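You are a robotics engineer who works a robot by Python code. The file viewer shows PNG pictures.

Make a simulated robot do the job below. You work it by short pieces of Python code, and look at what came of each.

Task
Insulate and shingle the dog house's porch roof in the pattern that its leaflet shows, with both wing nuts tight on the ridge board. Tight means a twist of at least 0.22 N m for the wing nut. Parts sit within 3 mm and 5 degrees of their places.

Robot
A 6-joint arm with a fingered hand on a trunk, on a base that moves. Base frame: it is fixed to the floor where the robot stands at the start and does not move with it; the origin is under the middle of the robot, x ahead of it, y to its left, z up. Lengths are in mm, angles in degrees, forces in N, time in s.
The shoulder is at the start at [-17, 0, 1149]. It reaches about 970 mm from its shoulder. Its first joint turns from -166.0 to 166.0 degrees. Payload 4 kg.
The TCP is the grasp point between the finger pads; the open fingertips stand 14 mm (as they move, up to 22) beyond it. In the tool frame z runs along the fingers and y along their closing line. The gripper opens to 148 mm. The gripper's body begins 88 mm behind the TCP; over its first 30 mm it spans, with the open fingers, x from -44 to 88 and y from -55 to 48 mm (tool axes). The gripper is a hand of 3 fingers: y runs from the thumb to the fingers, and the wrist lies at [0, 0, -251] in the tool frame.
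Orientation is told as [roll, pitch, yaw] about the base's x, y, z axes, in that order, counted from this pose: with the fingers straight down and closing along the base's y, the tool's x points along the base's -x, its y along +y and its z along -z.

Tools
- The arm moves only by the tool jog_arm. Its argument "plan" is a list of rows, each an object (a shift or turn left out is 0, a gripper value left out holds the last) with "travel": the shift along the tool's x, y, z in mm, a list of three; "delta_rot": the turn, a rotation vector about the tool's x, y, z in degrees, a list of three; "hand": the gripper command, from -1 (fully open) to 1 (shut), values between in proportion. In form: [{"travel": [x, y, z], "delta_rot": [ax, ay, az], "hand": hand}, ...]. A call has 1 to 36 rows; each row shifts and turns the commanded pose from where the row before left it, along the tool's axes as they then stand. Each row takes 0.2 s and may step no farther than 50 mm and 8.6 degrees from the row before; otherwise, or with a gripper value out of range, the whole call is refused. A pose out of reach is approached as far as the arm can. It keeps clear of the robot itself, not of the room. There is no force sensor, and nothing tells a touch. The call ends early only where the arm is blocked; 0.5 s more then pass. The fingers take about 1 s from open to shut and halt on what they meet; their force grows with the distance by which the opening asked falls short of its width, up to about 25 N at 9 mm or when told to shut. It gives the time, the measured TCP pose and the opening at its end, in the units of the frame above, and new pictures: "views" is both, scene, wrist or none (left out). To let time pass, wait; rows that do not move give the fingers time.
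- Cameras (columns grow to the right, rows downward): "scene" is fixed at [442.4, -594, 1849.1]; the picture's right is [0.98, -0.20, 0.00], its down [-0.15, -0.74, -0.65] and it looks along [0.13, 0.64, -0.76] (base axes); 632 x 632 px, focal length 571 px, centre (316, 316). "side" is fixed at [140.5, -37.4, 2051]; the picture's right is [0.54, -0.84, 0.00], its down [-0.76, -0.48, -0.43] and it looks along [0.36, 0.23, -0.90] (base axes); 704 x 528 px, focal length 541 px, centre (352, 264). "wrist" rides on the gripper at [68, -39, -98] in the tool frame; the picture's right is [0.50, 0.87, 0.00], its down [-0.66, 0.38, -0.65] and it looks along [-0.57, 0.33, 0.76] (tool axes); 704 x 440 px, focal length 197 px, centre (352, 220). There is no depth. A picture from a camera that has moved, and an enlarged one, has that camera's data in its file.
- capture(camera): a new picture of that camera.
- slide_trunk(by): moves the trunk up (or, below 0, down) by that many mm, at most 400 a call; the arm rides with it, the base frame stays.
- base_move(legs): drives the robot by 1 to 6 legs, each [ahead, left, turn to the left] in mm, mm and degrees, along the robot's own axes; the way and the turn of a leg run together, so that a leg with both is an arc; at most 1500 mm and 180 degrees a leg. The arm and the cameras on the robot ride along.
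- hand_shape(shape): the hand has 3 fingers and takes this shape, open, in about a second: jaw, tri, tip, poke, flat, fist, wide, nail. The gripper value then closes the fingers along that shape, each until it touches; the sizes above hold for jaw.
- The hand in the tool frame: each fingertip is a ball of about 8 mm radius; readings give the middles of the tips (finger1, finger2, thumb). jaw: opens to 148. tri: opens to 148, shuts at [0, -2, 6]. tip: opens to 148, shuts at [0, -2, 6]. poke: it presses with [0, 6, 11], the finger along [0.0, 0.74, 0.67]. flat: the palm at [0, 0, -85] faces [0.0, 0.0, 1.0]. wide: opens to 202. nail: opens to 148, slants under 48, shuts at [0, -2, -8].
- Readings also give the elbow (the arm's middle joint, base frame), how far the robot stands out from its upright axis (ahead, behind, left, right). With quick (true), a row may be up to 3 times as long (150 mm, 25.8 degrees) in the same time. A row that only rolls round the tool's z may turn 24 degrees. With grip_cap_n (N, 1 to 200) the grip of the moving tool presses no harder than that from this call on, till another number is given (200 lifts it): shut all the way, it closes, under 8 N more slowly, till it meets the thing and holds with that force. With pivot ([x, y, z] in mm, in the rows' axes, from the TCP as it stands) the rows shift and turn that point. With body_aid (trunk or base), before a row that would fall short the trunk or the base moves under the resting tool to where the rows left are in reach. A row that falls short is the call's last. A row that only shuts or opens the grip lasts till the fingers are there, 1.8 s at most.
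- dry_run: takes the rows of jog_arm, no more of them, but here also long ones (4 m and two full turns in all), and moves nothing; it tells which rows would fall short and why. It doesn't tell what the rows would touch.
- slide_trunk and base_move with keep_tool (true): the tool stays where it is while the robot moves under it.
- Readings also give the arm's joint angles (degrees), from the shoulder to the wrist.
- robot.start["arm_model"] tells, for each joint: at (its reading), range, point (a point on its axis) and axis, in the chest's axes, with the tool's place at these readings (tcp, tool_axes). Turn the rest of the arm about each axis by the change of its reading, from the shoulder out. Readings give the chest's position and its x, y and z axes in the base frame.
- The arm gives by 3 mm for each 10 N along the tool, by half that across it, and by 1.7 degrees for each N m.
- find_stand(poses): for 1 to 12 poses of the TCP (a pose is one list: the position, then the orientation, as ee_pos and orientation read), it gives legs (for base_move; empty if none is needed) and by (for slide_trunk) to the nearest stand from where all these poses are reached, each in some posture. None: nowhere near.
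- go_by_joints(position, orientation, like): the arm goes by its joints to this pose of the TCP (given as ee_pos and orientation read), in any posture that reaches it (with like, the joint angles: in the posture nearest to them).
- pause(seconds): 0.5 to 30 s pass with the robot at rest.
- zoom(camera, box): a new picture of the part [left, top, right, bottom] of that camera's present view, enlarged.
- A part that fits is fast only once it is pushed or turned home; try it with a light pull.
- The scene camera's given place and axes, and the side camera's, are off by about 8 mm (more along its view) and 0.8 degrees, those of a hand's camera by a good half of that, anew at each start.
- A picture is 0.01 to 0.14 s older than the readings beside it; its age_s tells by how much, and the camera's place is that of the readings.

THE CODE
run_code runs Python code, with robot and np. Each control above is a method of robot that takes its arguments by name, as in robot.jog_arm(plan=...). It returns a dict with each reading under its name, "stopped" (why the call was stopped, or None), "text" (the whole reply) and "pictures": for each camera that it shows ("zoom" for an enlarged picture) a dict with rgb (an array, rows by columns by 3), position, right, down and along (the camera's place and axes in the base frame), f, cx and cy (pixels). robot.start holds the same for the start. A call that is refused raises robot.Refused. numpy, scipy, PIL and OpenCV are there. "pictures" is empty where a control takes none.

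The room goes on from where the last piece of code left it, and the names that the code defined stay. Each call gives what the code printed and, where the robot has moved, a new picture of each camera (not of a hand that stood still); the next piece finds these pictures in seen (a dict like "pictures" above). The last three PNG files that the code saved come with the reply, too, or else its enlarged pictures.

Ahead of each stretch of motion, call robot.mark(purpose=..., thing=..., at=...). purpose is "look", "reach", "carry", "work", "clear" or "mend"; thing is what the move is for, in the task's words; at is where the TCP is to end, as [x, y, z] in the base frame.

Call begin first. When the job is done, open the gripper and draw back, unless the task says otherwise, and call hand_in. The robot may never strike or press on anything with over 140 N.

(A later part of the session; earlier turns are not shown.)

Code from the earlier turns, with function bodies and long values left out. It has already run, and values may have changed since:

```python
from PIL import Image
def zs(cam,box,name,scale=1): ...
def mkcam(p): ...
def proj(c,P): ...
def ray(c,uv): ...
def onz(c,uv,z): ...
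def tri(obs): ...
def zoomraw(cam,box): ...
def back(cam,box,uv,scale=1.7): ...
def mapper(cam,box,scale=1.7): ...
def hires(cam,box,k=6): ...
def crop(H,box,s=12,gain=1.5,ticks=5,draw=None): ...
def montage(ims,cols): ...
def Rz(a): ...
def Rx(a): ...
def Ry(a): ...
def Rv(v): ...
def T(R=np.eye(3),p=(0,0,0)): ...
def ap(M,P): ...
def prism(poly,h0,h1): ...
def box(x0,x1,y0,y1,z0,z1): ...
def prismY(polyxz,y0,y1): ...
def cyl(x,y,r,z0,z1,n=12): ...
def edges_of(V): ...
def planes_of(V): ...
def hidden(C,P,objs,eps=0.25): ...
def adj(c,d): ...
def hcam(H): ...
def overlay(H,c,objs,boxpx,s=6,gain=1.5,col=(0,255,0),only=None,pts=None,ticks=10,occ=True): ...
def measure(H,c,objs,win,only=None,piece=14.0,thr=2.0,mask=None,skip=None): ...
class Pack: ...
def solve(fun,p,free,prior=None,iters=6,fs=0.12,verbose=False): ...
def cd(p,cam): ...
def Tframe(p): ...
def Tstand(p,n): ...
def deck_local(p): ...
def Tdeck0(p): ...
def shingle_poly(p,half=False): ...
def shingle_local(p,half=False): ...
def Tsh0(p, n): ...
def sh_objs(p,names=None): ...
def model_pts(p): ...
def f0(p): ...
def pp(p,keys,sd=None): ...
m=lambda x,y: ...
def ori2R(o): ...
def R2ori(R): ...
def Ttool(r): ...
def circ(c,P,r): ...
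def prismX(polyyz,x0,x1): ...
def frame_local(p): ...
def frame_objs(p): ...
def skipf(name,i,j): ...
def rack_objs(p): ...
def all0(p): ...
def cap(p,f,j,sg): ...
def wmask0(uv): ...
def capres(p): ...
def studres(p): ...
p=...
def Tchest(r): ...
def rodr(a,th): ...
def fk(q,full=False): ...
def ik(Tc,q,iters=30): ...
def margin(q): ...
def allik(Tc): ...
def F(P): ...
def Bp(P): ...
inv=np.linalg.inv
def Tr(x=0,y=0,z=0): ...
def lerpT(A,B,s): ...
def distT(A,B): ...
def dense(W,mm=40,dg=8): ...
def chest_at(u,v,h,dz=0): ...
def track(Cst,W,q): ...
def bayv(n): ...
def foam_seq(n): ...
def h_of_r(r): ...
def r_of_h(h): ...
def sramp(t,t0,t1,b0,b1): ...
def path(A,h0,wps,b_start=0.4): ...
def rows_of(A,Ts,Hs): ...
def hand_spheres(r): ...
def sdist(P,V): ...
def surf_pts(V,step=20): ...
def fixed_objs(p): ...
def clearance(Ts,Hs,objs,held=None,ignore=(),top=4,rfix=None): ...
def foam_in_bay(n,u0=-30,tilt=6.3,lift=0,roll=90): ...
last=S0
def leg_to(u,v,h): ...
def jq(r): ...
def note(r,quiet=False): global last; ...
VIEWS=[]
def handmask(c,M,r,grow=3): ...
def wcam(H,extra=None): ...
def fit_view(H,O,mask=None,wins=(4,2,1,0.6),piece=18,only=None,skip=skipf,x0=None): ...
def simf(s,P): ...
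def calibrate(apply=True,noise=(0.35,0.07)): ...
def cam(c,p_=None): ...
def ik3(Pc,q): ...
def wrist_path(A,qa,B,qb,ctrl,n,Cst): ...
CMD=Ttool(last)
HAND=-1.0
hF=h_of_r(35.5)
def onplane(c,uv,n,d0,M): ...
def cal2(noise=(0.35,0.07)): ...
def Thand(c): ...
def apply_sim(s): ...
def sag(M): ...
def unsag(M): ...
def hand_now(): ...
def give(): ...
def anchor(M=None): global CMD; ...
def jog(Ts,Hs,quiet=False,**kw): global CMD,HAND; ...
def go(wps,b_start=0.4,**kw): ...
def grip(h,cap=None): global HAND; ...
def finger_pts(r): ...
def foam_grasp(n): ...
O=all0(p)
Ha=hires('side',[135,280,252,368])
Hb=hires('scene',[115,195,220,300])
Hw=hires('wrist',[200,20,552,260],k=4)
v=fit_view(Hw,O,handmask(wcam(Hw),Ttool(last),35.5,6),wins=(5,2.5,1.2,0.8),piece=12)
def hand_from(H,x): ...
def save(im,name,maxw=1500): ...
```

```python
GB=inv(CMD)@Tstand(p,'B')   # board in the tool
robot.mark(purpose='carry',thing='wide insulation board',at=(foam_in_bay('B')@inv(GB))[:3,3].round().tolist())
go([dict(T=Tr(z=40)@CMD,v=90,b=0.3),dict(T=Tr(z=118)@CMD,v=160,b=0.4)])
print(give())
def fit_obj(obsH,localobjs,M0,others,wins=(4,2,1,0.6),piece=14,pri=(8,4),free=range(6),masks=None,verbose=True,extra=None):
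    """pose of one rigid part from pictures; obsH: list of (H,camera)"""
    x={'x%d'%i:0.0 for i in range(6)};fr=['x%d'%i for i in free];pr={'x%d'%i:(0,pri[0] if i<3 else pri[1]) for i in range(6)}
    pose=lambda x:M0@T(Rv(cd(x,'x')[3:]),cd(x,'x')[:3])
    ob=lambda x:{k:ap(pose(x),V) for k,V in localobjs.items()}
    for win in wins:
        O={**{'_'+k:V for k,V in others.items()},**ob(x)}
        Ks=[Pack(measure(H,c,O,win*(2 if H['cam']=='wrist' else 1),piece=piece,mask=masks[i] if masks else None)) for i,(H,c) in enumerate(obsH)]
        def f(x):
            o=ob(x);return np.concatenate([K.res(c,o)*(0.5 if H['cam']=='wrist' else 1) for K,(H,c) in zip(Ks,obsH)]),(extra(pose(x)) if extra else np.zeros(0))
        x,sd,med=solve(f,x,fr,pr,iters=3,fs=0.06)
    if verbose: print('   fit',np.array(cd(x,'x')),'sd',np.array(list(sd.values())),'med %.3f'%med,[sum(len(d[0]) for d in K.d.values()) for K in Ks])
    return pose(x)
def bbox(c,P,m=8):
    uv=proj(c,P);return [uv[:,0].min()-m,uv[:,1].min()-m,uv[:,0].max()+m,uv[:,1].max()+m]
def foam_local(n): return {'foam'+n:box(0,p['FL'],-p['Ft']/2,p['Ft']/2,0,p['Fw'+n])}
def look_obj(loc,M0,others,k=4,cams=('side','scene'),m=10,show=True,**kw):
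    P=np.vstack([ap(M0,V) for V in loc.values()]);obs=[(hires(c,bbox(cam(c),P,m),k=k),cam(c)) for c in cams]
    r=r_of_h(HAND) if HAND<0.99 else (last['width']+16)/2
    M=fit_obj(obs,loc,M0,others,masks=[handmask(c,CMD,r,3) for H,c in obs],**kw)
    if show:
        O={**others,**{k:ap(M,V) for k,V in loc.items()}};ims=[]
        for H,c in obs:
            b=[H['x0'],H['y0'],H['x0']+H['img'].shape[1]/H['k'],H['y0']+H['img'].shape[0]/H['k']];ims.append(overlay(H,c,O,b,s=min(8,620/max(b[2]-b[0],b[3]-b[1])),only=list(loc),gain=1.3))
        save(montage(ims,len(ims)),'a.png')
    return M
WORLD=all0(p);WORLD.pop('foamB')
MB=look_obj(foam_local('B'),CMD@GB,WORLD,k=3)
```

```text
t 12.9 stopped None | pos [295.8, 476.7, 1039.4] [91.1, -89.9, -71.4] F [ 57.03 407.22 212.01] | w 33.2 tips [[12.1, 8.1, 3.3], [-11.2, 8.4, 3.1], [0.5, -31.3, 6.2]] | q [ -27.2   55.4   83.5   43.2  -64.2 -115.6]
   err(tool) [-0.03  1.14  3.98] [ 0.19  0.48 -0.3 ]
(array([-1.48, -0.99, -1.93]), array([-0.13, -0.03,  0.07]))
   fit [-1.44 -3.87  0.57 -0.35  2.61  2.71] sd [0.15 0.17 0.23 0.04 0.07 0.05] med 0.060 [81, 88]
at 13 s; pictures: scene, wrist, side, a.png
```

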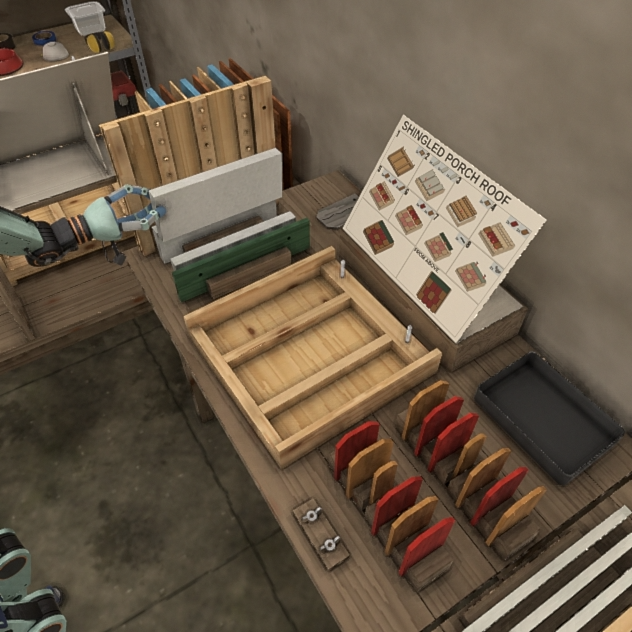

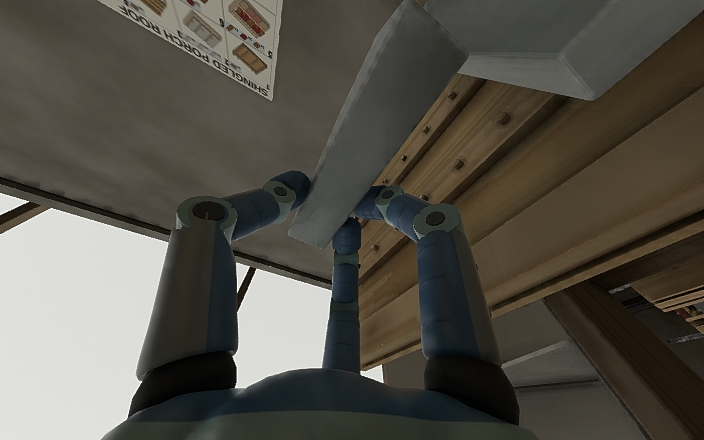

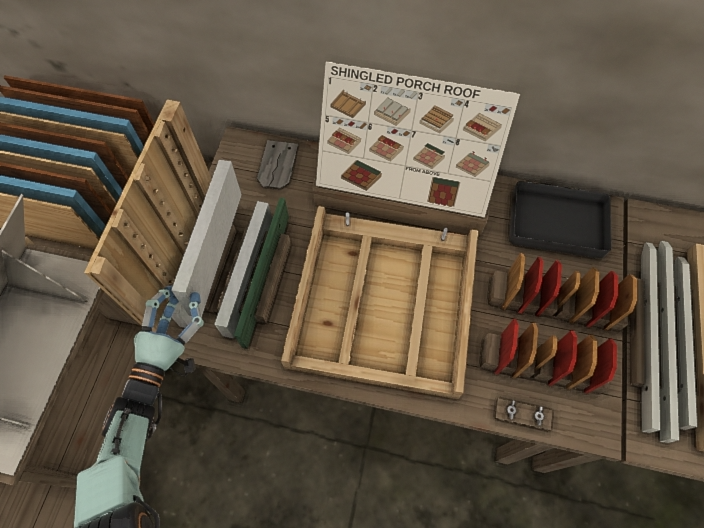

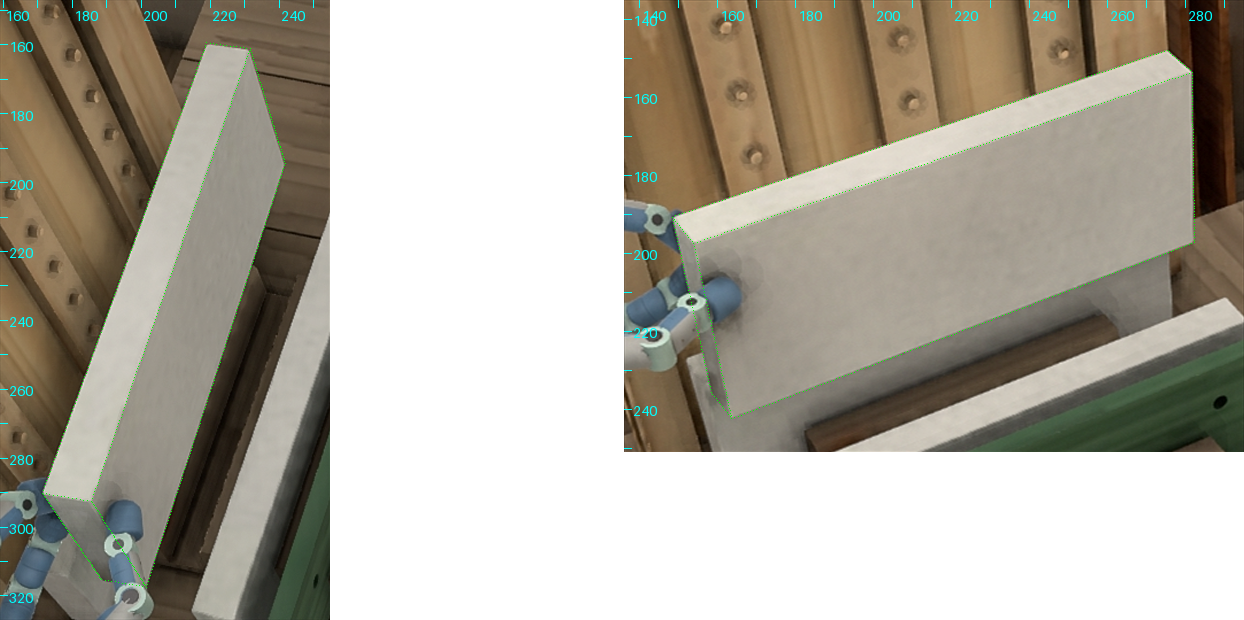

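```python
Mh=hand_now();print(inv(Mh)@MB)
for t_ in last['fingertips']: print('tip in board',ap(inv(MB)@Mh,t_))
Hw=hires('wrist',[250,140,426,280],k=4)
Ha=hires('side',[145,270,215,335]);Hb=hires('scene',[115,180,185,250])
save(montage([crop(Hw,[250,150,430,280],s=3.6,gain=2.5),crop(Ha,[150,275,215,335],s=8),crop(Hb,[115,180,185,240],s=8)],3),'a.png',1900)
```

```text
[[  0.05   0.01  -1.    93.37]
 [  0.05   1.     0.01 -12.82]
 [  1.    -0.05   0.05  -6.57]
 [  0.     0.     0.     1.  ]]
tip in board [ 7.11 19.76 81.85]
tip in board [  5.84  19.89 105.12]
tip in board [  7.51 -19.83  93.17]
at 13 s; pictures: a.png
```

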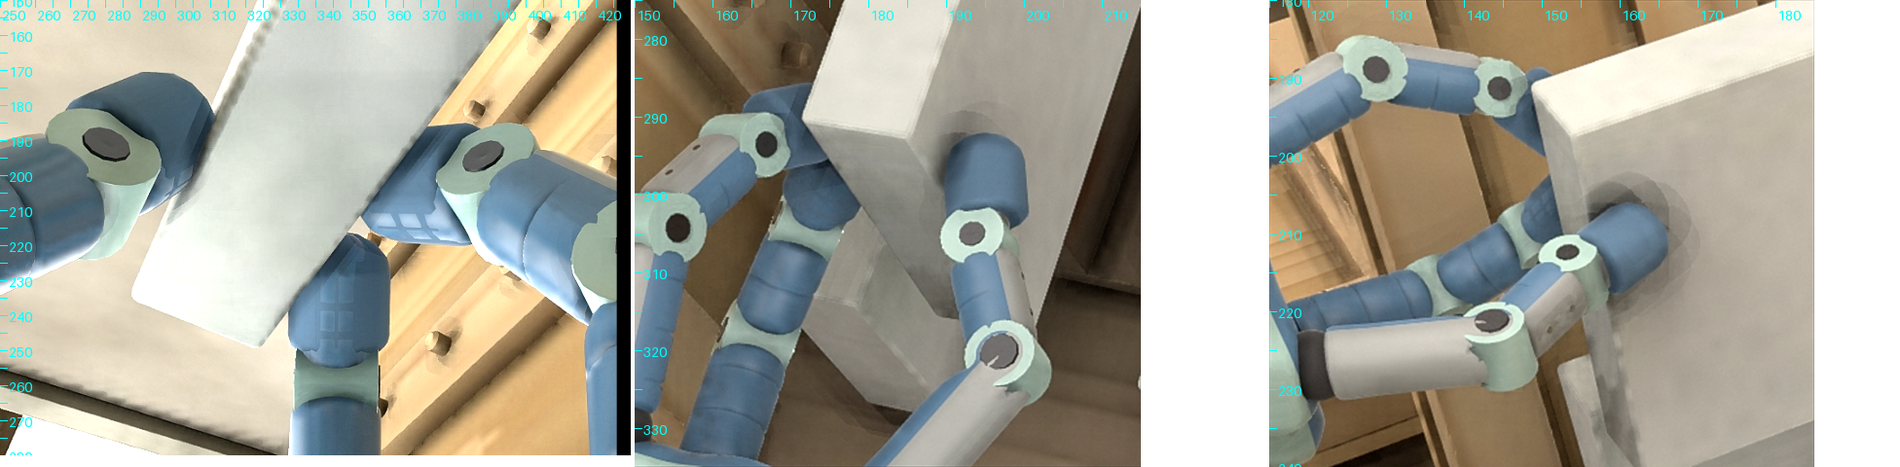

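```python
anchor()
GB=inv(CMD)@MB
tgt=foam_in_bay('B',tilt=2,lift=45)@inv(GB)
wps=[dict(T=tgt,v=190,w=40,b=0.6)]
Ts,Hs=path(CMD,HAND,wps,0.5)
held=surf_pts(ap(GB,foam_local('B')['foamB']))
print(len(Ts),clearance(Ts,Hs,{**WORLD,**fixed_objs(p)},held,rfix=28))
mid=lerpT(CMD,tgt,0.42);mid[2,3]=CMD[2,3]
Ts,Hs=path(CMD,HAND,[dict(T=mid,v=190,w=40,b=0.7),dict(T=tgt,v=190,w=40,b=0.6)],0.5)
cl=clearance(Ts,Hs,{**WORLD,**fixed_objs(p)},held,rfix=28);print(len(Ts),cl)
Q=track(Tchest(last),Ts,jq(last));print(min(margin(q) for q in Q))
assert cl[0][1][0]>3
jog(Ts,Hs,grip_cap_n=9)
MB=look_obj(foam_local('B'),CMD@GB,WORLD,k=3,wins=(6,3,1.5,0.7))
```

```text
anchor shift [-0.78  0.66  3.03] [ 0.12  0.46 -0.27]
16 [(('held', 'ridge'), (-7.0, 4)), (('held', 'foamC'), (-3.4, 3)), (('held', 'railL'), (3.4, 9)), (('held', 'foamA'), (16.7, 0))]
16 [(('held', 'ridge'), (10.7, 4)), (('held', 'foamA'), (16.9, 0)), (('held', 'foamC'), (18.6, 2)), (('held', 'railL'), (21.9, 9))]
28.45990502233363
t 16.6 stopped None | pos [392.1, 32.1, 932.7] [85.1, 0.4, -70.3] F [-23.61 -40.49 105.31] | w 34.1 tips [[13.5, 8.9, 3.3], [-12.9, 9.8, 4.2], [0.5, -29.7, 6.2]] | q [ 22.9  55.5 115.9 -12.  -82.6   3.3]
   err(tool) [-0.86  0.95  1.65] [-0.03 -0.07  0.08]
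   fit [ 1.09 -0.92  1.28 -0.66  0.03 -1.46] sd [0.12 0.27 0.15 0.11 0.04 0.06] med 0.069 [61, 86]
at 17 s; pictures: scene, wrist, side, a.png
```

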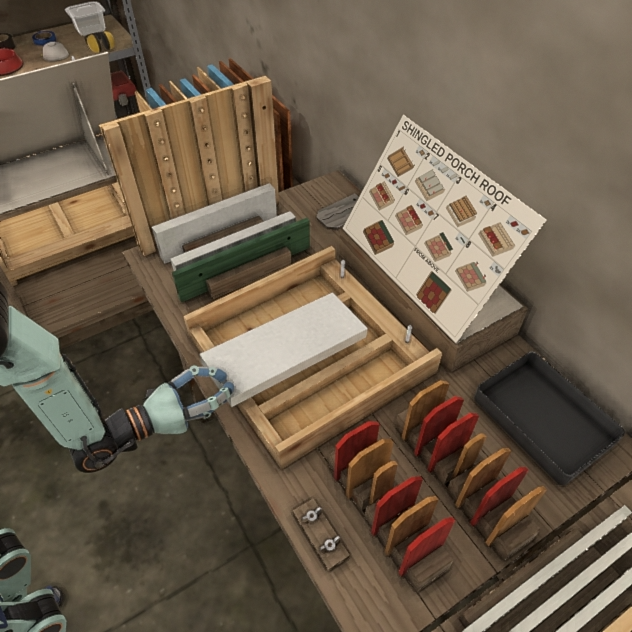

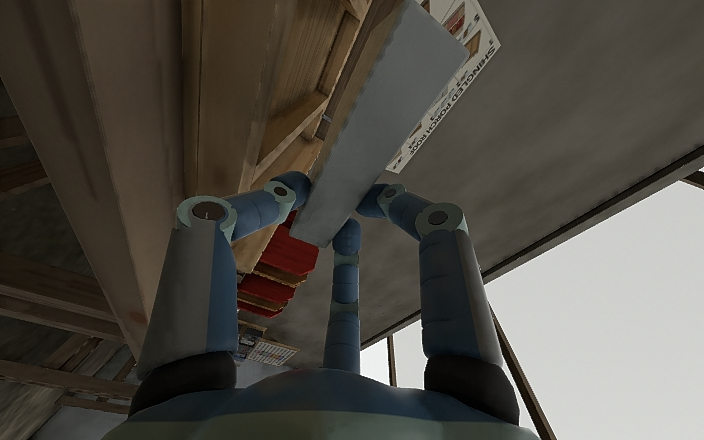

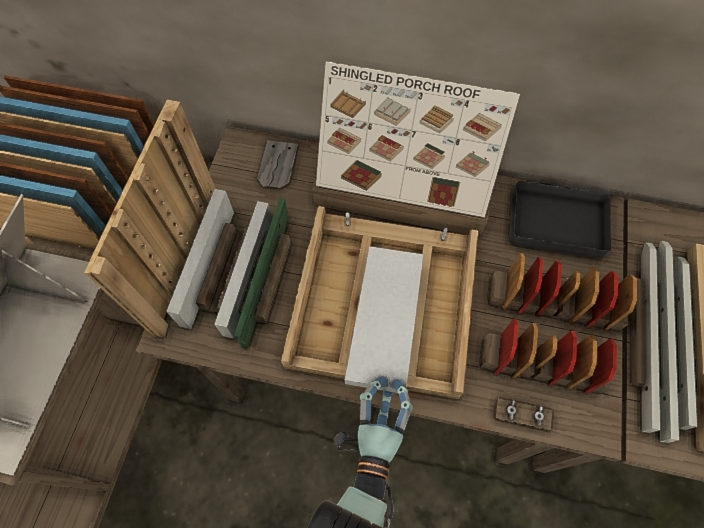

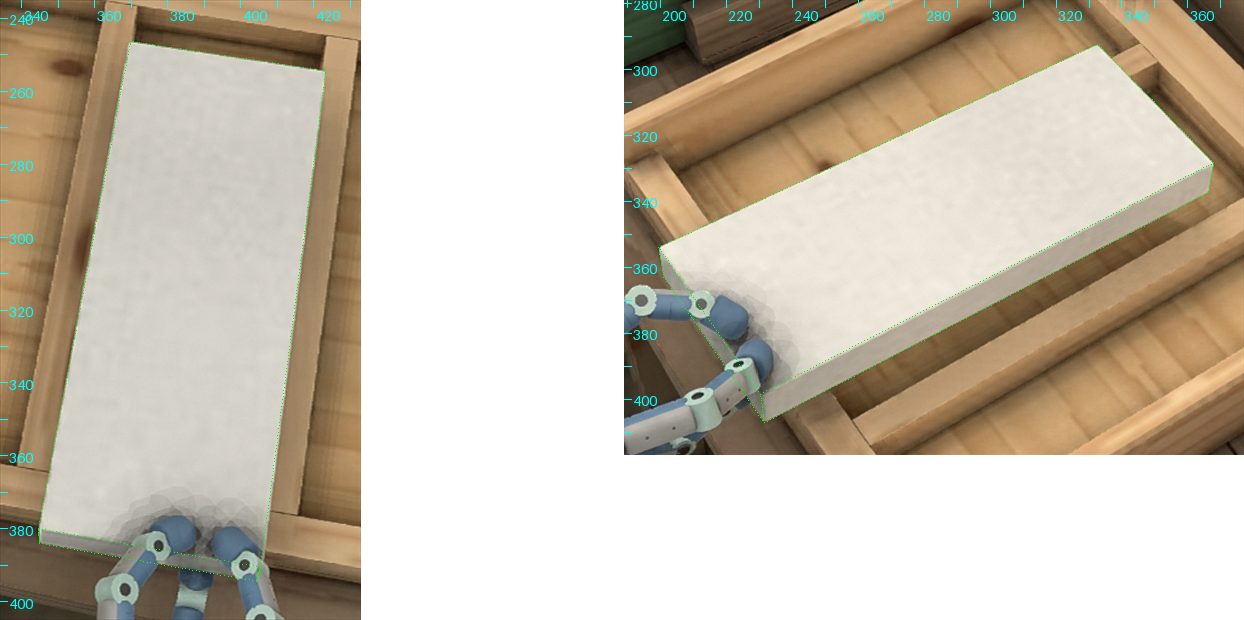

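```python
GB=inv(CMD)@MB
tgt=foam_in_bay('B',tilt=6.1,lift=1.0)@inv(GB)
a1=foam_in_bay('B',tilt=5.5,lift=30)@inv(GB)
Ts,Hs=path(CMD,HAND,[dict(T=a1,v=70,w=12,b=0.3),dict(T=tgt,v=45,w=12,b=0.4)])
held=surf_pts(ap(GB,foam_local('B')['foamB']))
print(len(Ts),clearance(Ts,Hs,{**WORLD,**fixed_objs(p)},held,rfix=30,top=8))
jog(Ts,Hs)
MB=look_obj(foam_local('B'),CMD@GB,WORLD,k=3,wins=(3,1.5,0.7))
print(inv(foam_in_bay('B'))@MB)
```

```text
7 [(('held', 'raf1'), (1.6, 6)), (('held', 'raf2'), (1.6, 6)), (('held', 'beamE'), (2.5, 6)), (('held', '_floor'), (2.6, 6)), (('held', 'table'), (10.0, 6)), (('hand', 'table'), (13.4, 6, 15)), (('hand', 'beamE'), (14.1, 6, 12)), (('hand', '_floor'), (22.3, 6, 12))]
t 18.2 stopped None | pos [391.2, 34.4, 891.5] [82.7, 0.7, -70.3] F [-23.56 -38.02  64.11] | w 34.1 tips [[13.5, 8.9, 3.3], [-12.9, 9.8, 4.2], [0.5, -29.7, 6.2]] | q [ 22.4  60.1 113.  -11.6 -81.8   3.2]
   err(tool) [0.44 0.12 1.06] [-0.3   0.   -0.16]
   fit [-0.59  2.08 -0.27  0.5   0.04 -0.15] sd [0.11 0.21 0.12 0.07 0.03 0.06] med 0.048 [60, 68]
[[ 1.   -0.    0.   -0.76]
 [ 0.    1.   -0.01  2.88]
 [-0.    0.01  1.   -0.27]
 [ 0.    0.    0.    1.  ]]
at 18 s; pictures: scene, wrist, side, a.png
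```

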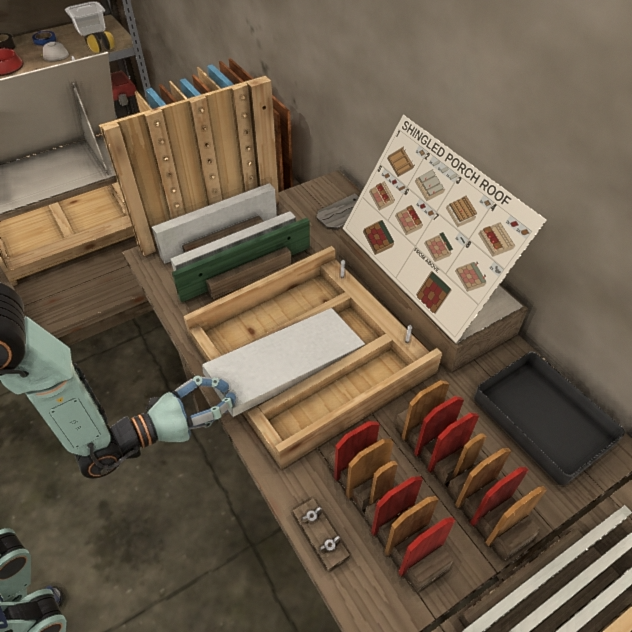

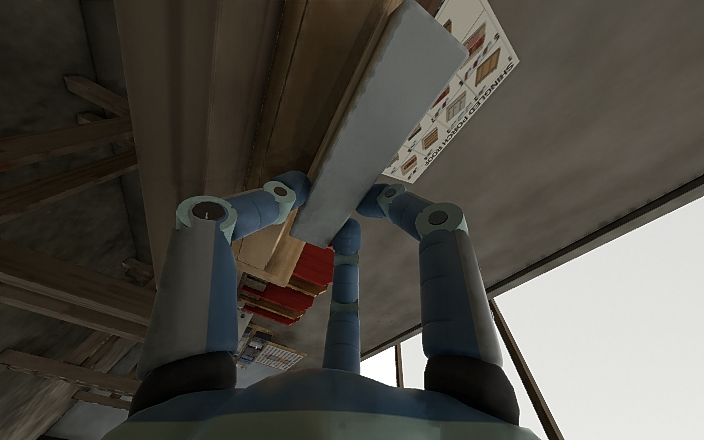

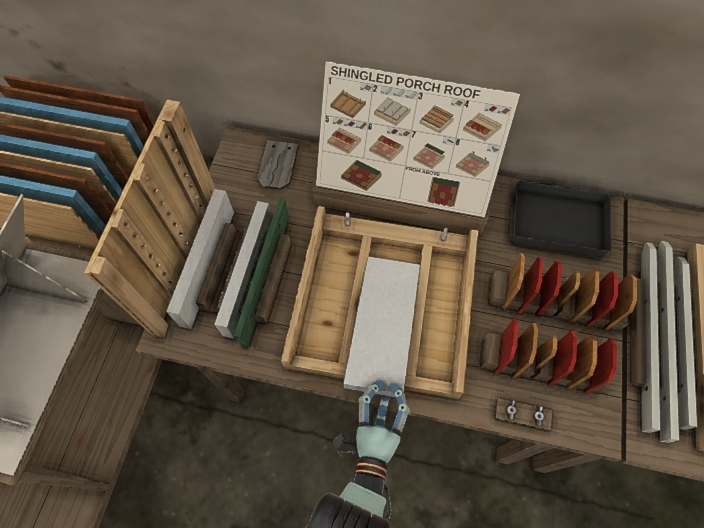

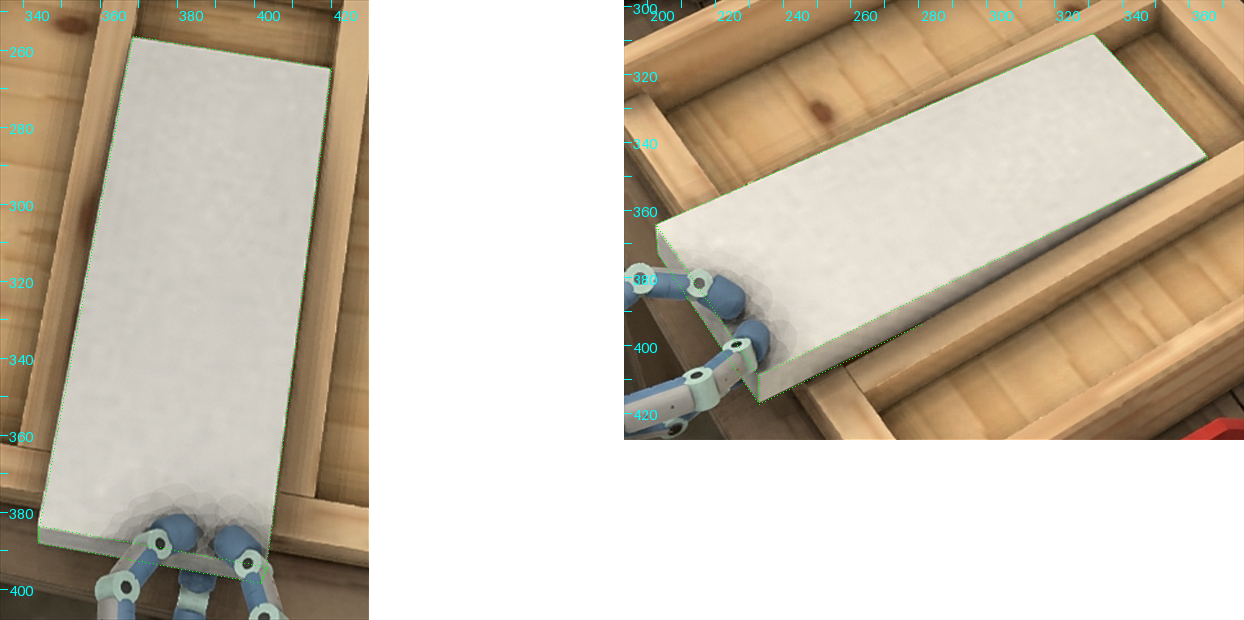

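```python
THUMB=np.array([0.7,-35.4,5.4])
def push_pose(u,v,z,pitch):
    R=Rz(p['fa'])@Ry(pitch)@np.array([[0,0,1],[1,0,0],[0,1,0.]])
    return T(R,Bp([u,v,z])-R@THUMB)
def foam_push(n,uend=19.0):
    t0=F(ap(CMD,THUMB));print('thumb',t0)
    w=[dict(h=hF,t=0.5,b=0.1),dict(T=Tr(*(Rz(p['fa'])@[-45-t0[0],0,0]))@CMD,v=70,b=0.25),dict(T=push_pose(-46,bayv(n),47,21),v=90,w=30,b=0.25),dict(T=push_pose(uend-12,bayv(n),47,21),v=70,b=0.3),dict(T=push_pose(uend,bayv(n),47,21),v=25,b=0.2)]
    return path(CMD,HAND,w,0.1)
anchor()
Ts,Hs=foam_push('B')
print(len(Ts),clearance(Ts,Hs,{**WORLD,**fixed_objs(p)},top=5))
print(np.array([F(ap(M,THUMB)) for M in Ts]).round().tolist())
Q=track(Tchest(last),Ts,jq(last));print(min(margin(q) for q in Q))
robot.mark(purpose='work',thing='wide insulation board',at=Ts[-1][:3,3].round().tolist())
jog(Ts,Hs)
def foam_home(n):
    sg=1 if n in 'AB' else -1
    return Tframe(p)@Tr((p['be']+p['br']-p['FL'])/2,bayv(n),p['bh']-30+p['Ft']/2)@T(Rx(sg*90))@Tr(0,0,-p['Fw'+n]/2)
Ha=hires('side',[335,340,435,415]);Hb=hires('scene',[180,340,285,445])
save(montage([crop(Ha,[335,340,435,415],s=7),crop(Hb,[180,350,285,430],s=7)],2),'a.png')
```

```text
anchor shift [0.25 0.27 0.82] [-0.24  0.03 -0.18]
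thumb [-22.72 -37.12  26.97]
14 [(('hand', 'beamE'), (2.7, 13, 14)), (('hand', 'table'), (10.6, 2, 15)), (('hand', '_floor'), (17.2, 2, 12)), (('hand', 'raf2'), (33.7, 0, 6)), (('hand', 'raf1'), (47.2, 2, 1))]
[[-23.0, -37.0, 27.0], [-23.0, -37.0, 27.0], [-25.0, -37.0, 27.0], [-38.0, -37.0, 27.0], [-45.0, -32.0, 31.0], [-46.0, -21.0, 39.0], [-44.0, -12.0, 46.0], [-33.0, -10.0, 47.0], [-19.0, -10.0, 47.0], [-6.0, -10.0, 47.0], [6.0, -10.0, 47.0], [12.0, -10.0, 47.0], [17.0, -10.0, 47.0], [19.0, -10.0, 47.0]]
27.135246759140017
t 21.4 stopped None | pos [426.1, 79.5, 911.5] [68.9, 0.1, -67.5] F [25.91 -9.65 84.11] | w 54.5 tips [[29.7, 17.1, 6.7], [-30.4, 18.2, 5.3], [0.6, -34.7, 5.6]] | q [ 18.9  50.7 108.1 -12.9 -54.3   5.8]
   err(tool) [ 1.06  0.32 -0.38] [0.1  0.1  0.07]
at 21 s; pictures: scene, wrist, side, a.png
```

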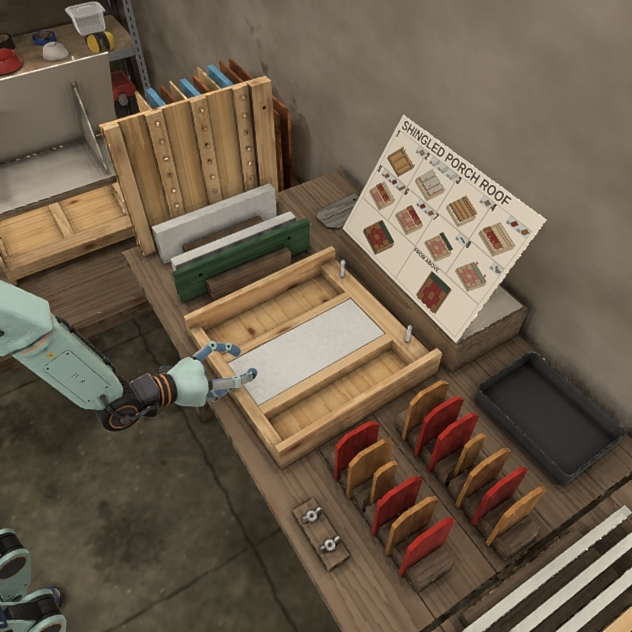

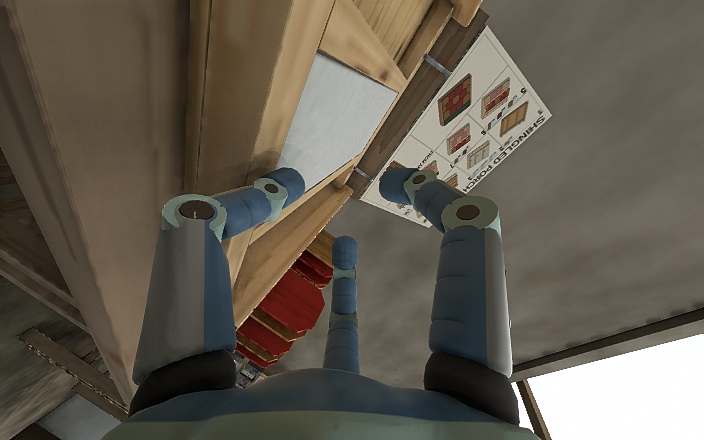

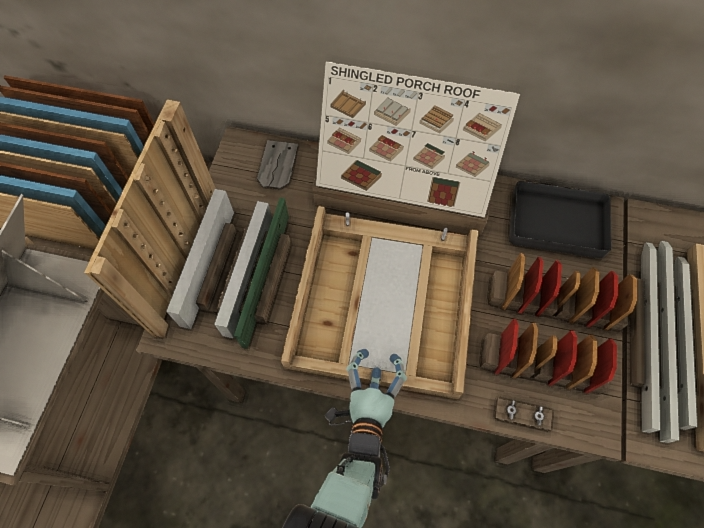

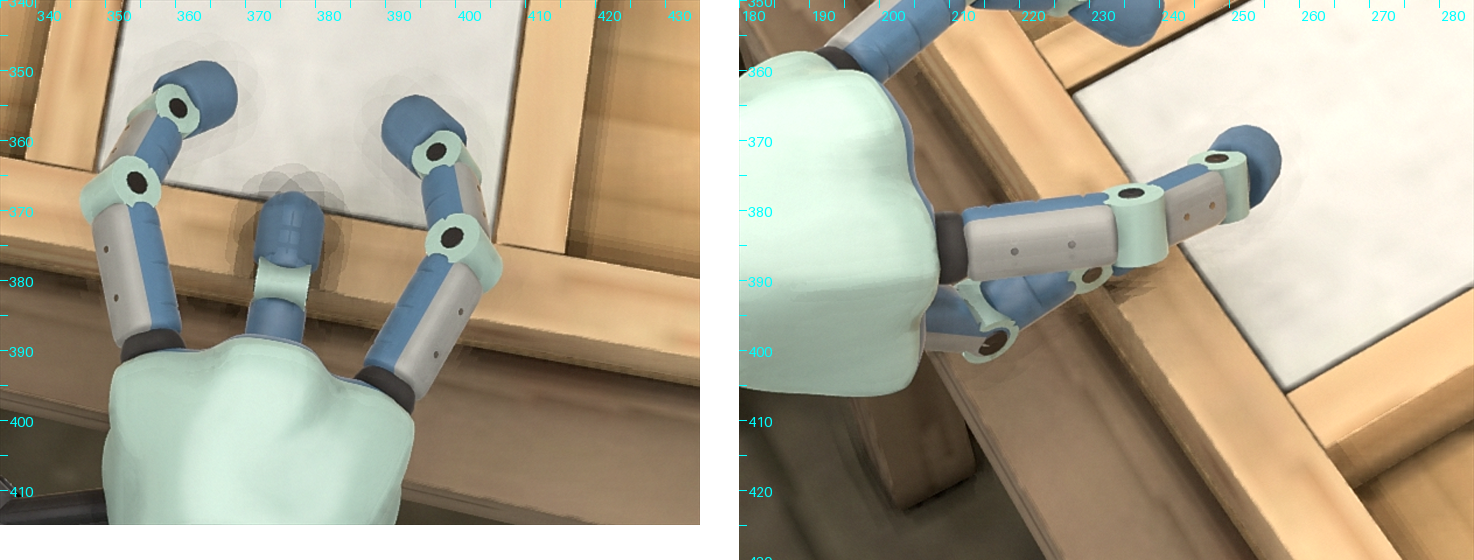

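```python
WORLD['foamB']=ap(foam_home('B'),foam_local('B')['foamB'])
def localize(k=3,boxpx=(100,0,604,330),show=False,wins=(6,3,1.5,0.8),O=None,r=None,keep=True,piece=14):
    H=hires('wrist',boxpx,k=k);O=O or WORLD
    v=fit_view(H,O,handmask(wcam(H),Thand(hcam(H)),r or r_of_h(HAND),6),wins=wins,piece=piece)
    print('   view',np.array(v['x']),'sd',np.array(v['sd']),'med %.3f'%v['med'],len(v['P']))
    if keep:VIEWS.append(v)
    if show: save(overlay(H,wcam(H,v['x']),O,list(boxpx),s=2.4,gain=1.8,ticks=20),'a.png')
    return hand_from(H,v['x'])
anchor(localize())
GA=Tstand(p,'A')@Tr(15,0,p['FwA']/2)@T(Rz(14))@T(np.array([[0,0,1],[0,1,0],[-1,0,0.]]),(-5.7,8.4,0))
uA=Tstand(p,'A')[:3,0]
for t_ in ([30,17.7,5.5],[0,-35.4,5.5]): print(ap(inv(Tstand(p,'A'))@GA,t_))
PRE=Tr(*(-uA*62))@GA
ub=Tframe(p)[:3,0]
w1=Tr(*(-ub*75+[0,0,12]))@CMD
w2=lerpT(w1,PRE,0.8);w2[:3,3]=PRE[:3,3]-uA*30+Tframe(p)[:3,1]*-60
Ts,Hs=path(CMD,HAND,[dict(T=w1,v=160,b=0.5),dict(T=w2,v=220,b=0.5),dict(T=PRE,v=120,b=0.4)])
print(len(Ts),clearance(Ts,Hs,{**WORLD,**fixed_objs(p)},top=5))
print(clearance(dense([PRE,GA],5),[hF]*30,{**WORLD,**fixed_objs(p)},top=5))
Q=track(Tchest(last),Ts+[GA,Tr(z=110)@GA],jq(last));print(min(margin(q) for q in Q),Q[-3:])
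```

```text
view [-0.54 -1.58  0.13  0.05  0.01  0.05] sd [0.07 0.1  0.04 0.01 0.01 0.01] med 0.077 332
   anchor shift [ 0.57 -0.23 -0.95] [-0.02  0.03  0.03]
[ 8.49 25.28 21.16]
[ 21.34 -26.25  51.16]
18 [(('hand', 'table'), (1.9, 17, 3)), (('hand', 'beamE'), (3.9, 0, 14)), (('hand', 'foamB'), (9.0, 0, 12)), (('hand', 'deckE'), (11.3, 17, 0)), (('hand', 'deckS'), (22.0, 17, 7))]
[(('hand', 'table'), (-13.6, 13, 25)), (('hand', 'foamA'), (1.1, 13, 0)), (('hand', 'deckE'), (2.1, 12, 10)), (('hand', 'foamC'), (17.3, 13, 16)), (('hand', '_rk'), (20.1, 13, 12))]
23.18225879722968 [[ -29.07   72.76   81.72   27.05  -73.11 -101.69]
 [ -25.28   76.79   68.63   24.64  -64.13 -104.09]
 [ -25.76   61.69   80.35   25.91  -61.2  -106.  ]]
at 21 s; pictures: 204_zoom.png, 205_zoom.png, 206_zoom.png
```

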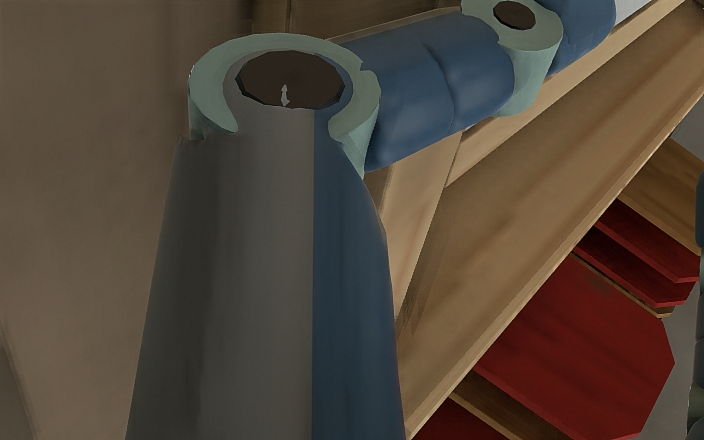

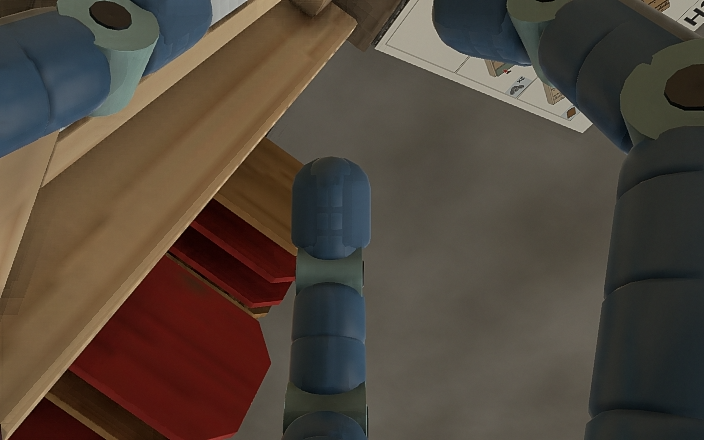

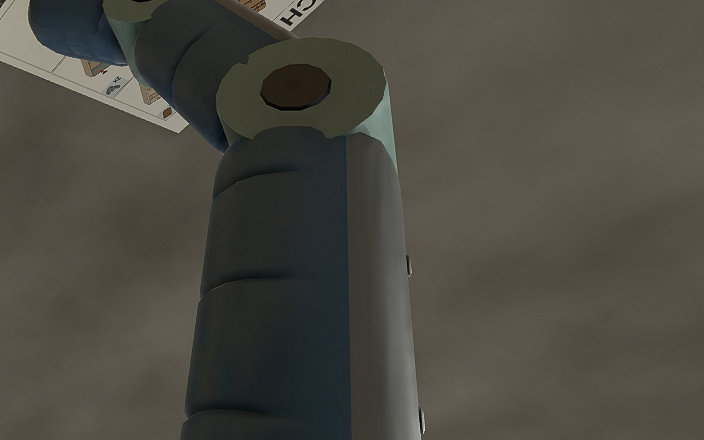

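```python
def tiny(): Image.new('RGB',(8,8)).save('a.png')
GA=Tstand(p,'A')@Tr(18,0,68)@T(Rz(14)@Ry(9))@T(np.array([[0,0,1],[0,1,0],[-1,0,0.]]),(-5.7,8.2,0))
for t_ in ([30,17.7,5.5],[-30,17.7,5.5],[0,-35.4,5.5]): print(ap(inv(Tstand(p,'A'))@GA,t_))
PRE=Tr(*(-uA*64))@GA
w2=lerpT(w1,PRE,0.8);w2[:3,3]=PRE[:3,3]-uA*30+Tframe(p)[:3,1]*-60
Ts,Hs=path(CMD,HAND,[dict(T=w1,v=160,b=0.5),dict(T=w2,v=220,b=0.5),dict(T=PRE,v=120,b=0.4)])
OB={**WORLD,**fixed_objs(p)}
c1=clearance(Ts,Hs,OB,top=5);c2=clearance(dense([PRE,GA],5),[hF]*30,OB,top=5);print(c1,c2)
assert c1[0][1][0]>1 and c2[0][1][0]>0
robot.mark(purpose='reach',thing='middle-width insulation board',at=GA[:3,3].round().tolist())
jog(Ts,Hs)
anchor(localize(show=True))
```

```text
[ 6.99 23.95 38.4 ]
[16.1  26.22 97.66]
[ 24.39 -26.44  68.03]
[(('hand', 'beamE'), (3.9, 0, 14)), (('hand', 'deckE'), (5.4, 17, 6)), (('hand', 'foamB'), (9.0, 0, 12)), (('hand', 'deckS'), (19.9, 17, 8)), (('hand', 'table'), (20.8, 17, 4))] [(('hand', 'foamA'), (-0.3, 13, 0)), (('hand', 'deckE'), (0.4, 10, 10)), (('hand', 'table'), (6.7, 11, 25)), (('hand', 'foamC'), (17.2, 11, 16)), (('hand', 'deckS'), (19.1, 13, 10))]
Traceback (most recent call last):
  File "code40", line 10, in <module>
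    assert c1[0][1][0]>1 and c2[0][1][0]>0
           ^^^^^^^^^^^^^^^^^^^^^^^^^^^^^^^
AssertionError
at 21 s; pictures: none, as the robot has not moved
```

```python
GA=Tstand(p,'A')@Tr(19,0,68)@T(Ry(9)@Rz(15))@T(np.array([[0,0,1],[0,1,0],[-1,0,0.]]),(-5.7,8.2,0))
for t_ in ([30,17.7,5.5],[-30,17.7,5.5],[0,-35.4,5.5]): print(ap(inv(Tstand(p,'A'))@GA,t_))
PRE=Tr(*(-uA*66))@GA
w2=lerpT(w1,PRE,0.8);w2[:3,3]=PRE[:3,3]-uA*30+Tframe(p)[:3,1]*-60
Ts,Hs=path(CMD,HAND,[dict(T=w1,v=160,b=0.5),dict(T=w2,v=220,b=0.5),dict(T=PRE,v=120,b=0.4)])
c1=clearance(Ts,Hs,OB,top=3);c2=clearance(dense([PRE,GA],5),[hF]*30,OB,top=3);print(c1,c2)
assert c1[0][1][0]>1 and c2[0][1][0]>0
robot.mark(purpose='reach',thing='middle-width insulation board',at=GA[:3,3].round().tolist())
jog(Ts,Hs)
anchor(localize(show=True))
```

```text
[ 7.5  24.97 39.45]
[16.88 24.97 98.71]
[ 25.76 -26.32  66.93]
[(('hand', 'beamE'), (4.0, 0, 14)), (('hand', 'deckE'), (6.6, 16, 6)), (('hand', 'foamB'), (9.1, 0, 12))] [(('hand', 'foamA'), (0.7, 9, 6)), (('hand', 'deckE'), (3.1, 7, 2)), (('hand', 'table'), (4.9, 14, 25))]
t 25.2 stopped None | pos [222.2, 500.6, 900.1] [16.5, -80.7, 18.1] F [ -1.88 457.39  72.71] | w 54.5 tips [[29.7, 17.1, 6.7], [-30.4, 18.2, 5.3], [0.6, -34.7, 5.6]] | q [ -28.6   64.1   88.4   27.9  -62.2 -100.3]
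   err(tool) [-2.06 -2.14 -0.22] [0.35 0.21 0.37]
   view [ 1.15  0.6  -0.99 -0.02  0.02  0.02] sd [0.1  0.14 0.07 0.04 0.02 0.02] med 0.087 215
   anchor shift [-2.19 -1.23 -1.29] [0.16 0.16 0.31]
at 25 s; pictures: scene, wrist, side, a.png
```

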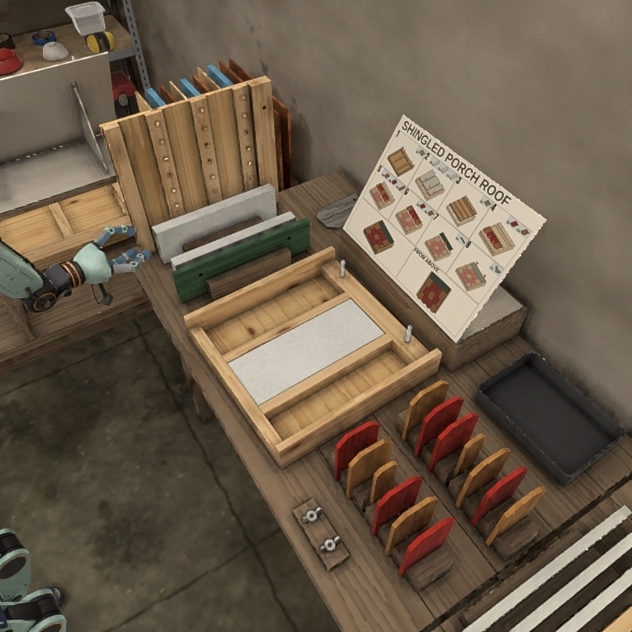

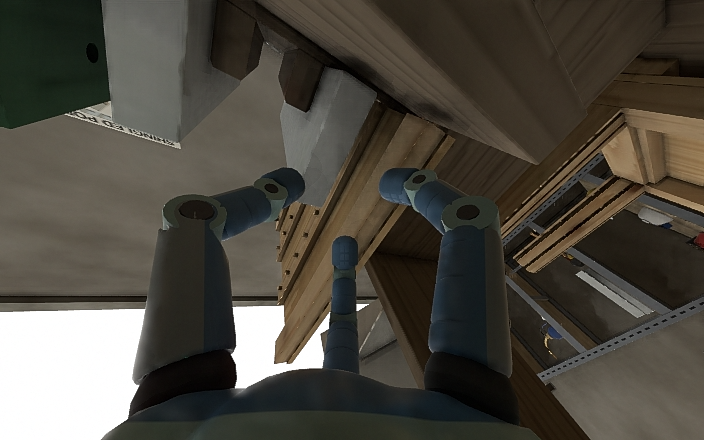

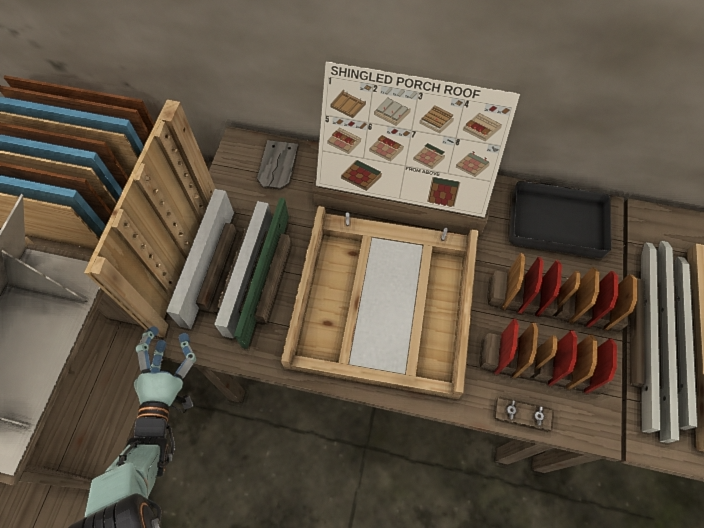

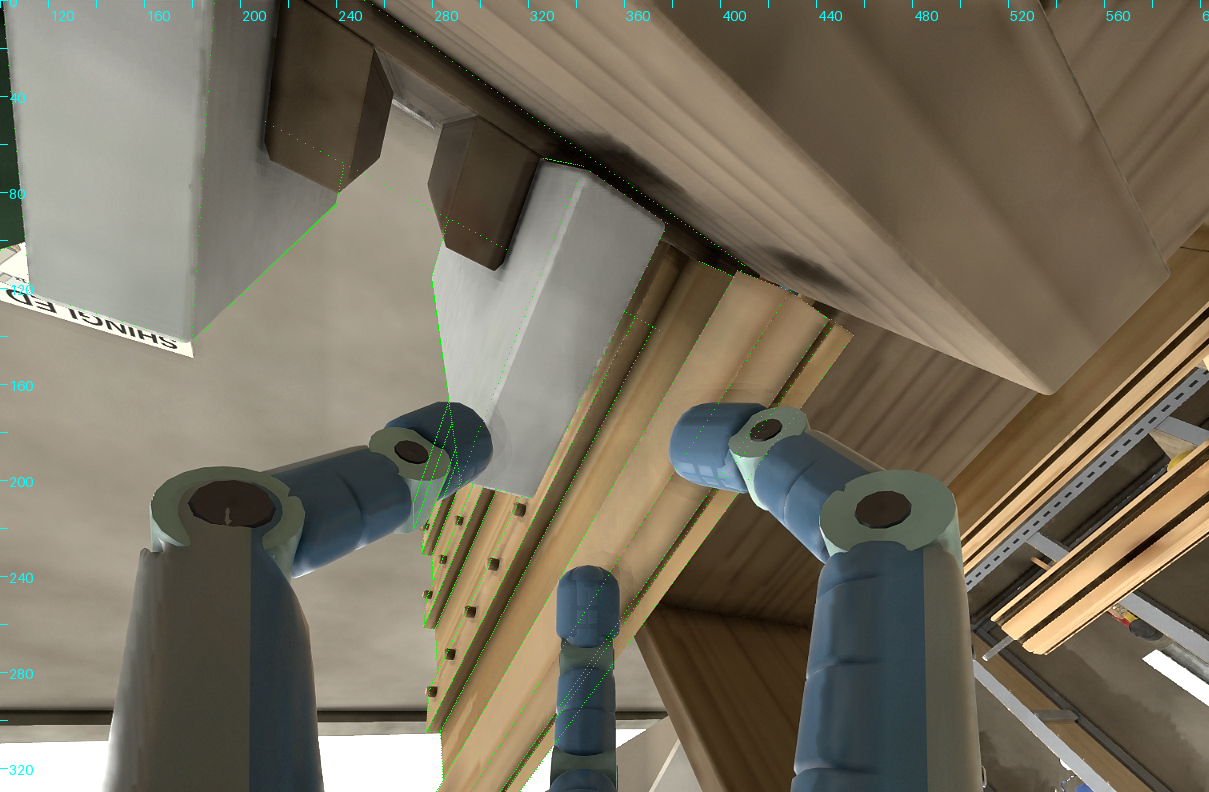

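```python
WORLD['_rk']=ap(Tstand(p,'G'),box(68,295,-32,250,-8,37))
GA=Tr(*(uA*1.5))@GA
hG=h_of_r(25.5)
ok=go([dict(T=Tr(*(-uA*45))@GA,v=70,b=0.3),dict(T=GA,v=55,b=0.3)])
grip(hG,10)
GBA=inv(CMD)@Tstand(p,'A');WORLD.pop('foamA')
tp=last['fingertips'];assert tp[2][1]<-27
robot.mark(purpose='carry',thing='middle-width insulation board',at=(foam_in_bay('A',u0=-42)@inv(GBA))[:3,3].round().tolist())
vA=Tstand(p,'A')[:3,1];C0=CMD.copy()
go([dict(T=Tr(z=46)@C0,v=100,b=0.2),dict(T=Tr(*(-vA*50+[0,0,122]))@C0,v=150,b=0.4)])
MA=look_obj(foam_local('A'),CMD@GBA,WORLD,k=3,wins=(8,5,3,1.5,0.7),pri=(8,8))
```

```text
t 27.2 stopped None | pos [286.0, 526.8, 895.5] [15.1, -81.1, 20.1] F [ 67.09 457.27  68.11] | w 54.5 tips [[29.7, 17.1, 6.7], [-30.4, 18.2, 5.3], [0.6, -34.7, 5.6]] | q [ -24.5   69.6   73.5   25.3  -53.1 -103. ]
   err(tool) [2.26 0.06 2.56] [-0.23 -0.09 -0.05]
t 28.4 stopped None | pos [285.4, 527.1, 896.0] [15.1, -81.1, 19.9] F [ 66.65 457.77  68.61] | w 38.9 tips [[17.9, 13.9, 3.7], [-18.6, 13.8, 3.5], [-0.2, -28.3, 5.5]] | q [ -24.5   69.6   73.5   25.5  -53.2 -103.1]
t 30.4 stopped None | pos [302.2, 482.1, 1016.9] [15.2, -81.0, 20.2] F [ 65.01 409.77 189.51] | w 38.4 tips [[13.8, 13.9, 2.0], [-16.1, 12.4, 2.7], [-0.2, -28.3, 5.5]] | q [ -21.    51.2   89.5   21.6  -50.  -101.6]
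   err(tool) [2.86 2.41 3.25] [-0.43  0.01 -0.03]
   fit [ 6.86 10.08 -4.88  0.35  0.58  1.02] sd [0.54 0.66 0.64 0.24 0.21 0.21] med 0.142 [25, 72]
at 30 s; pictures: scene, wrist, side, a.png
```

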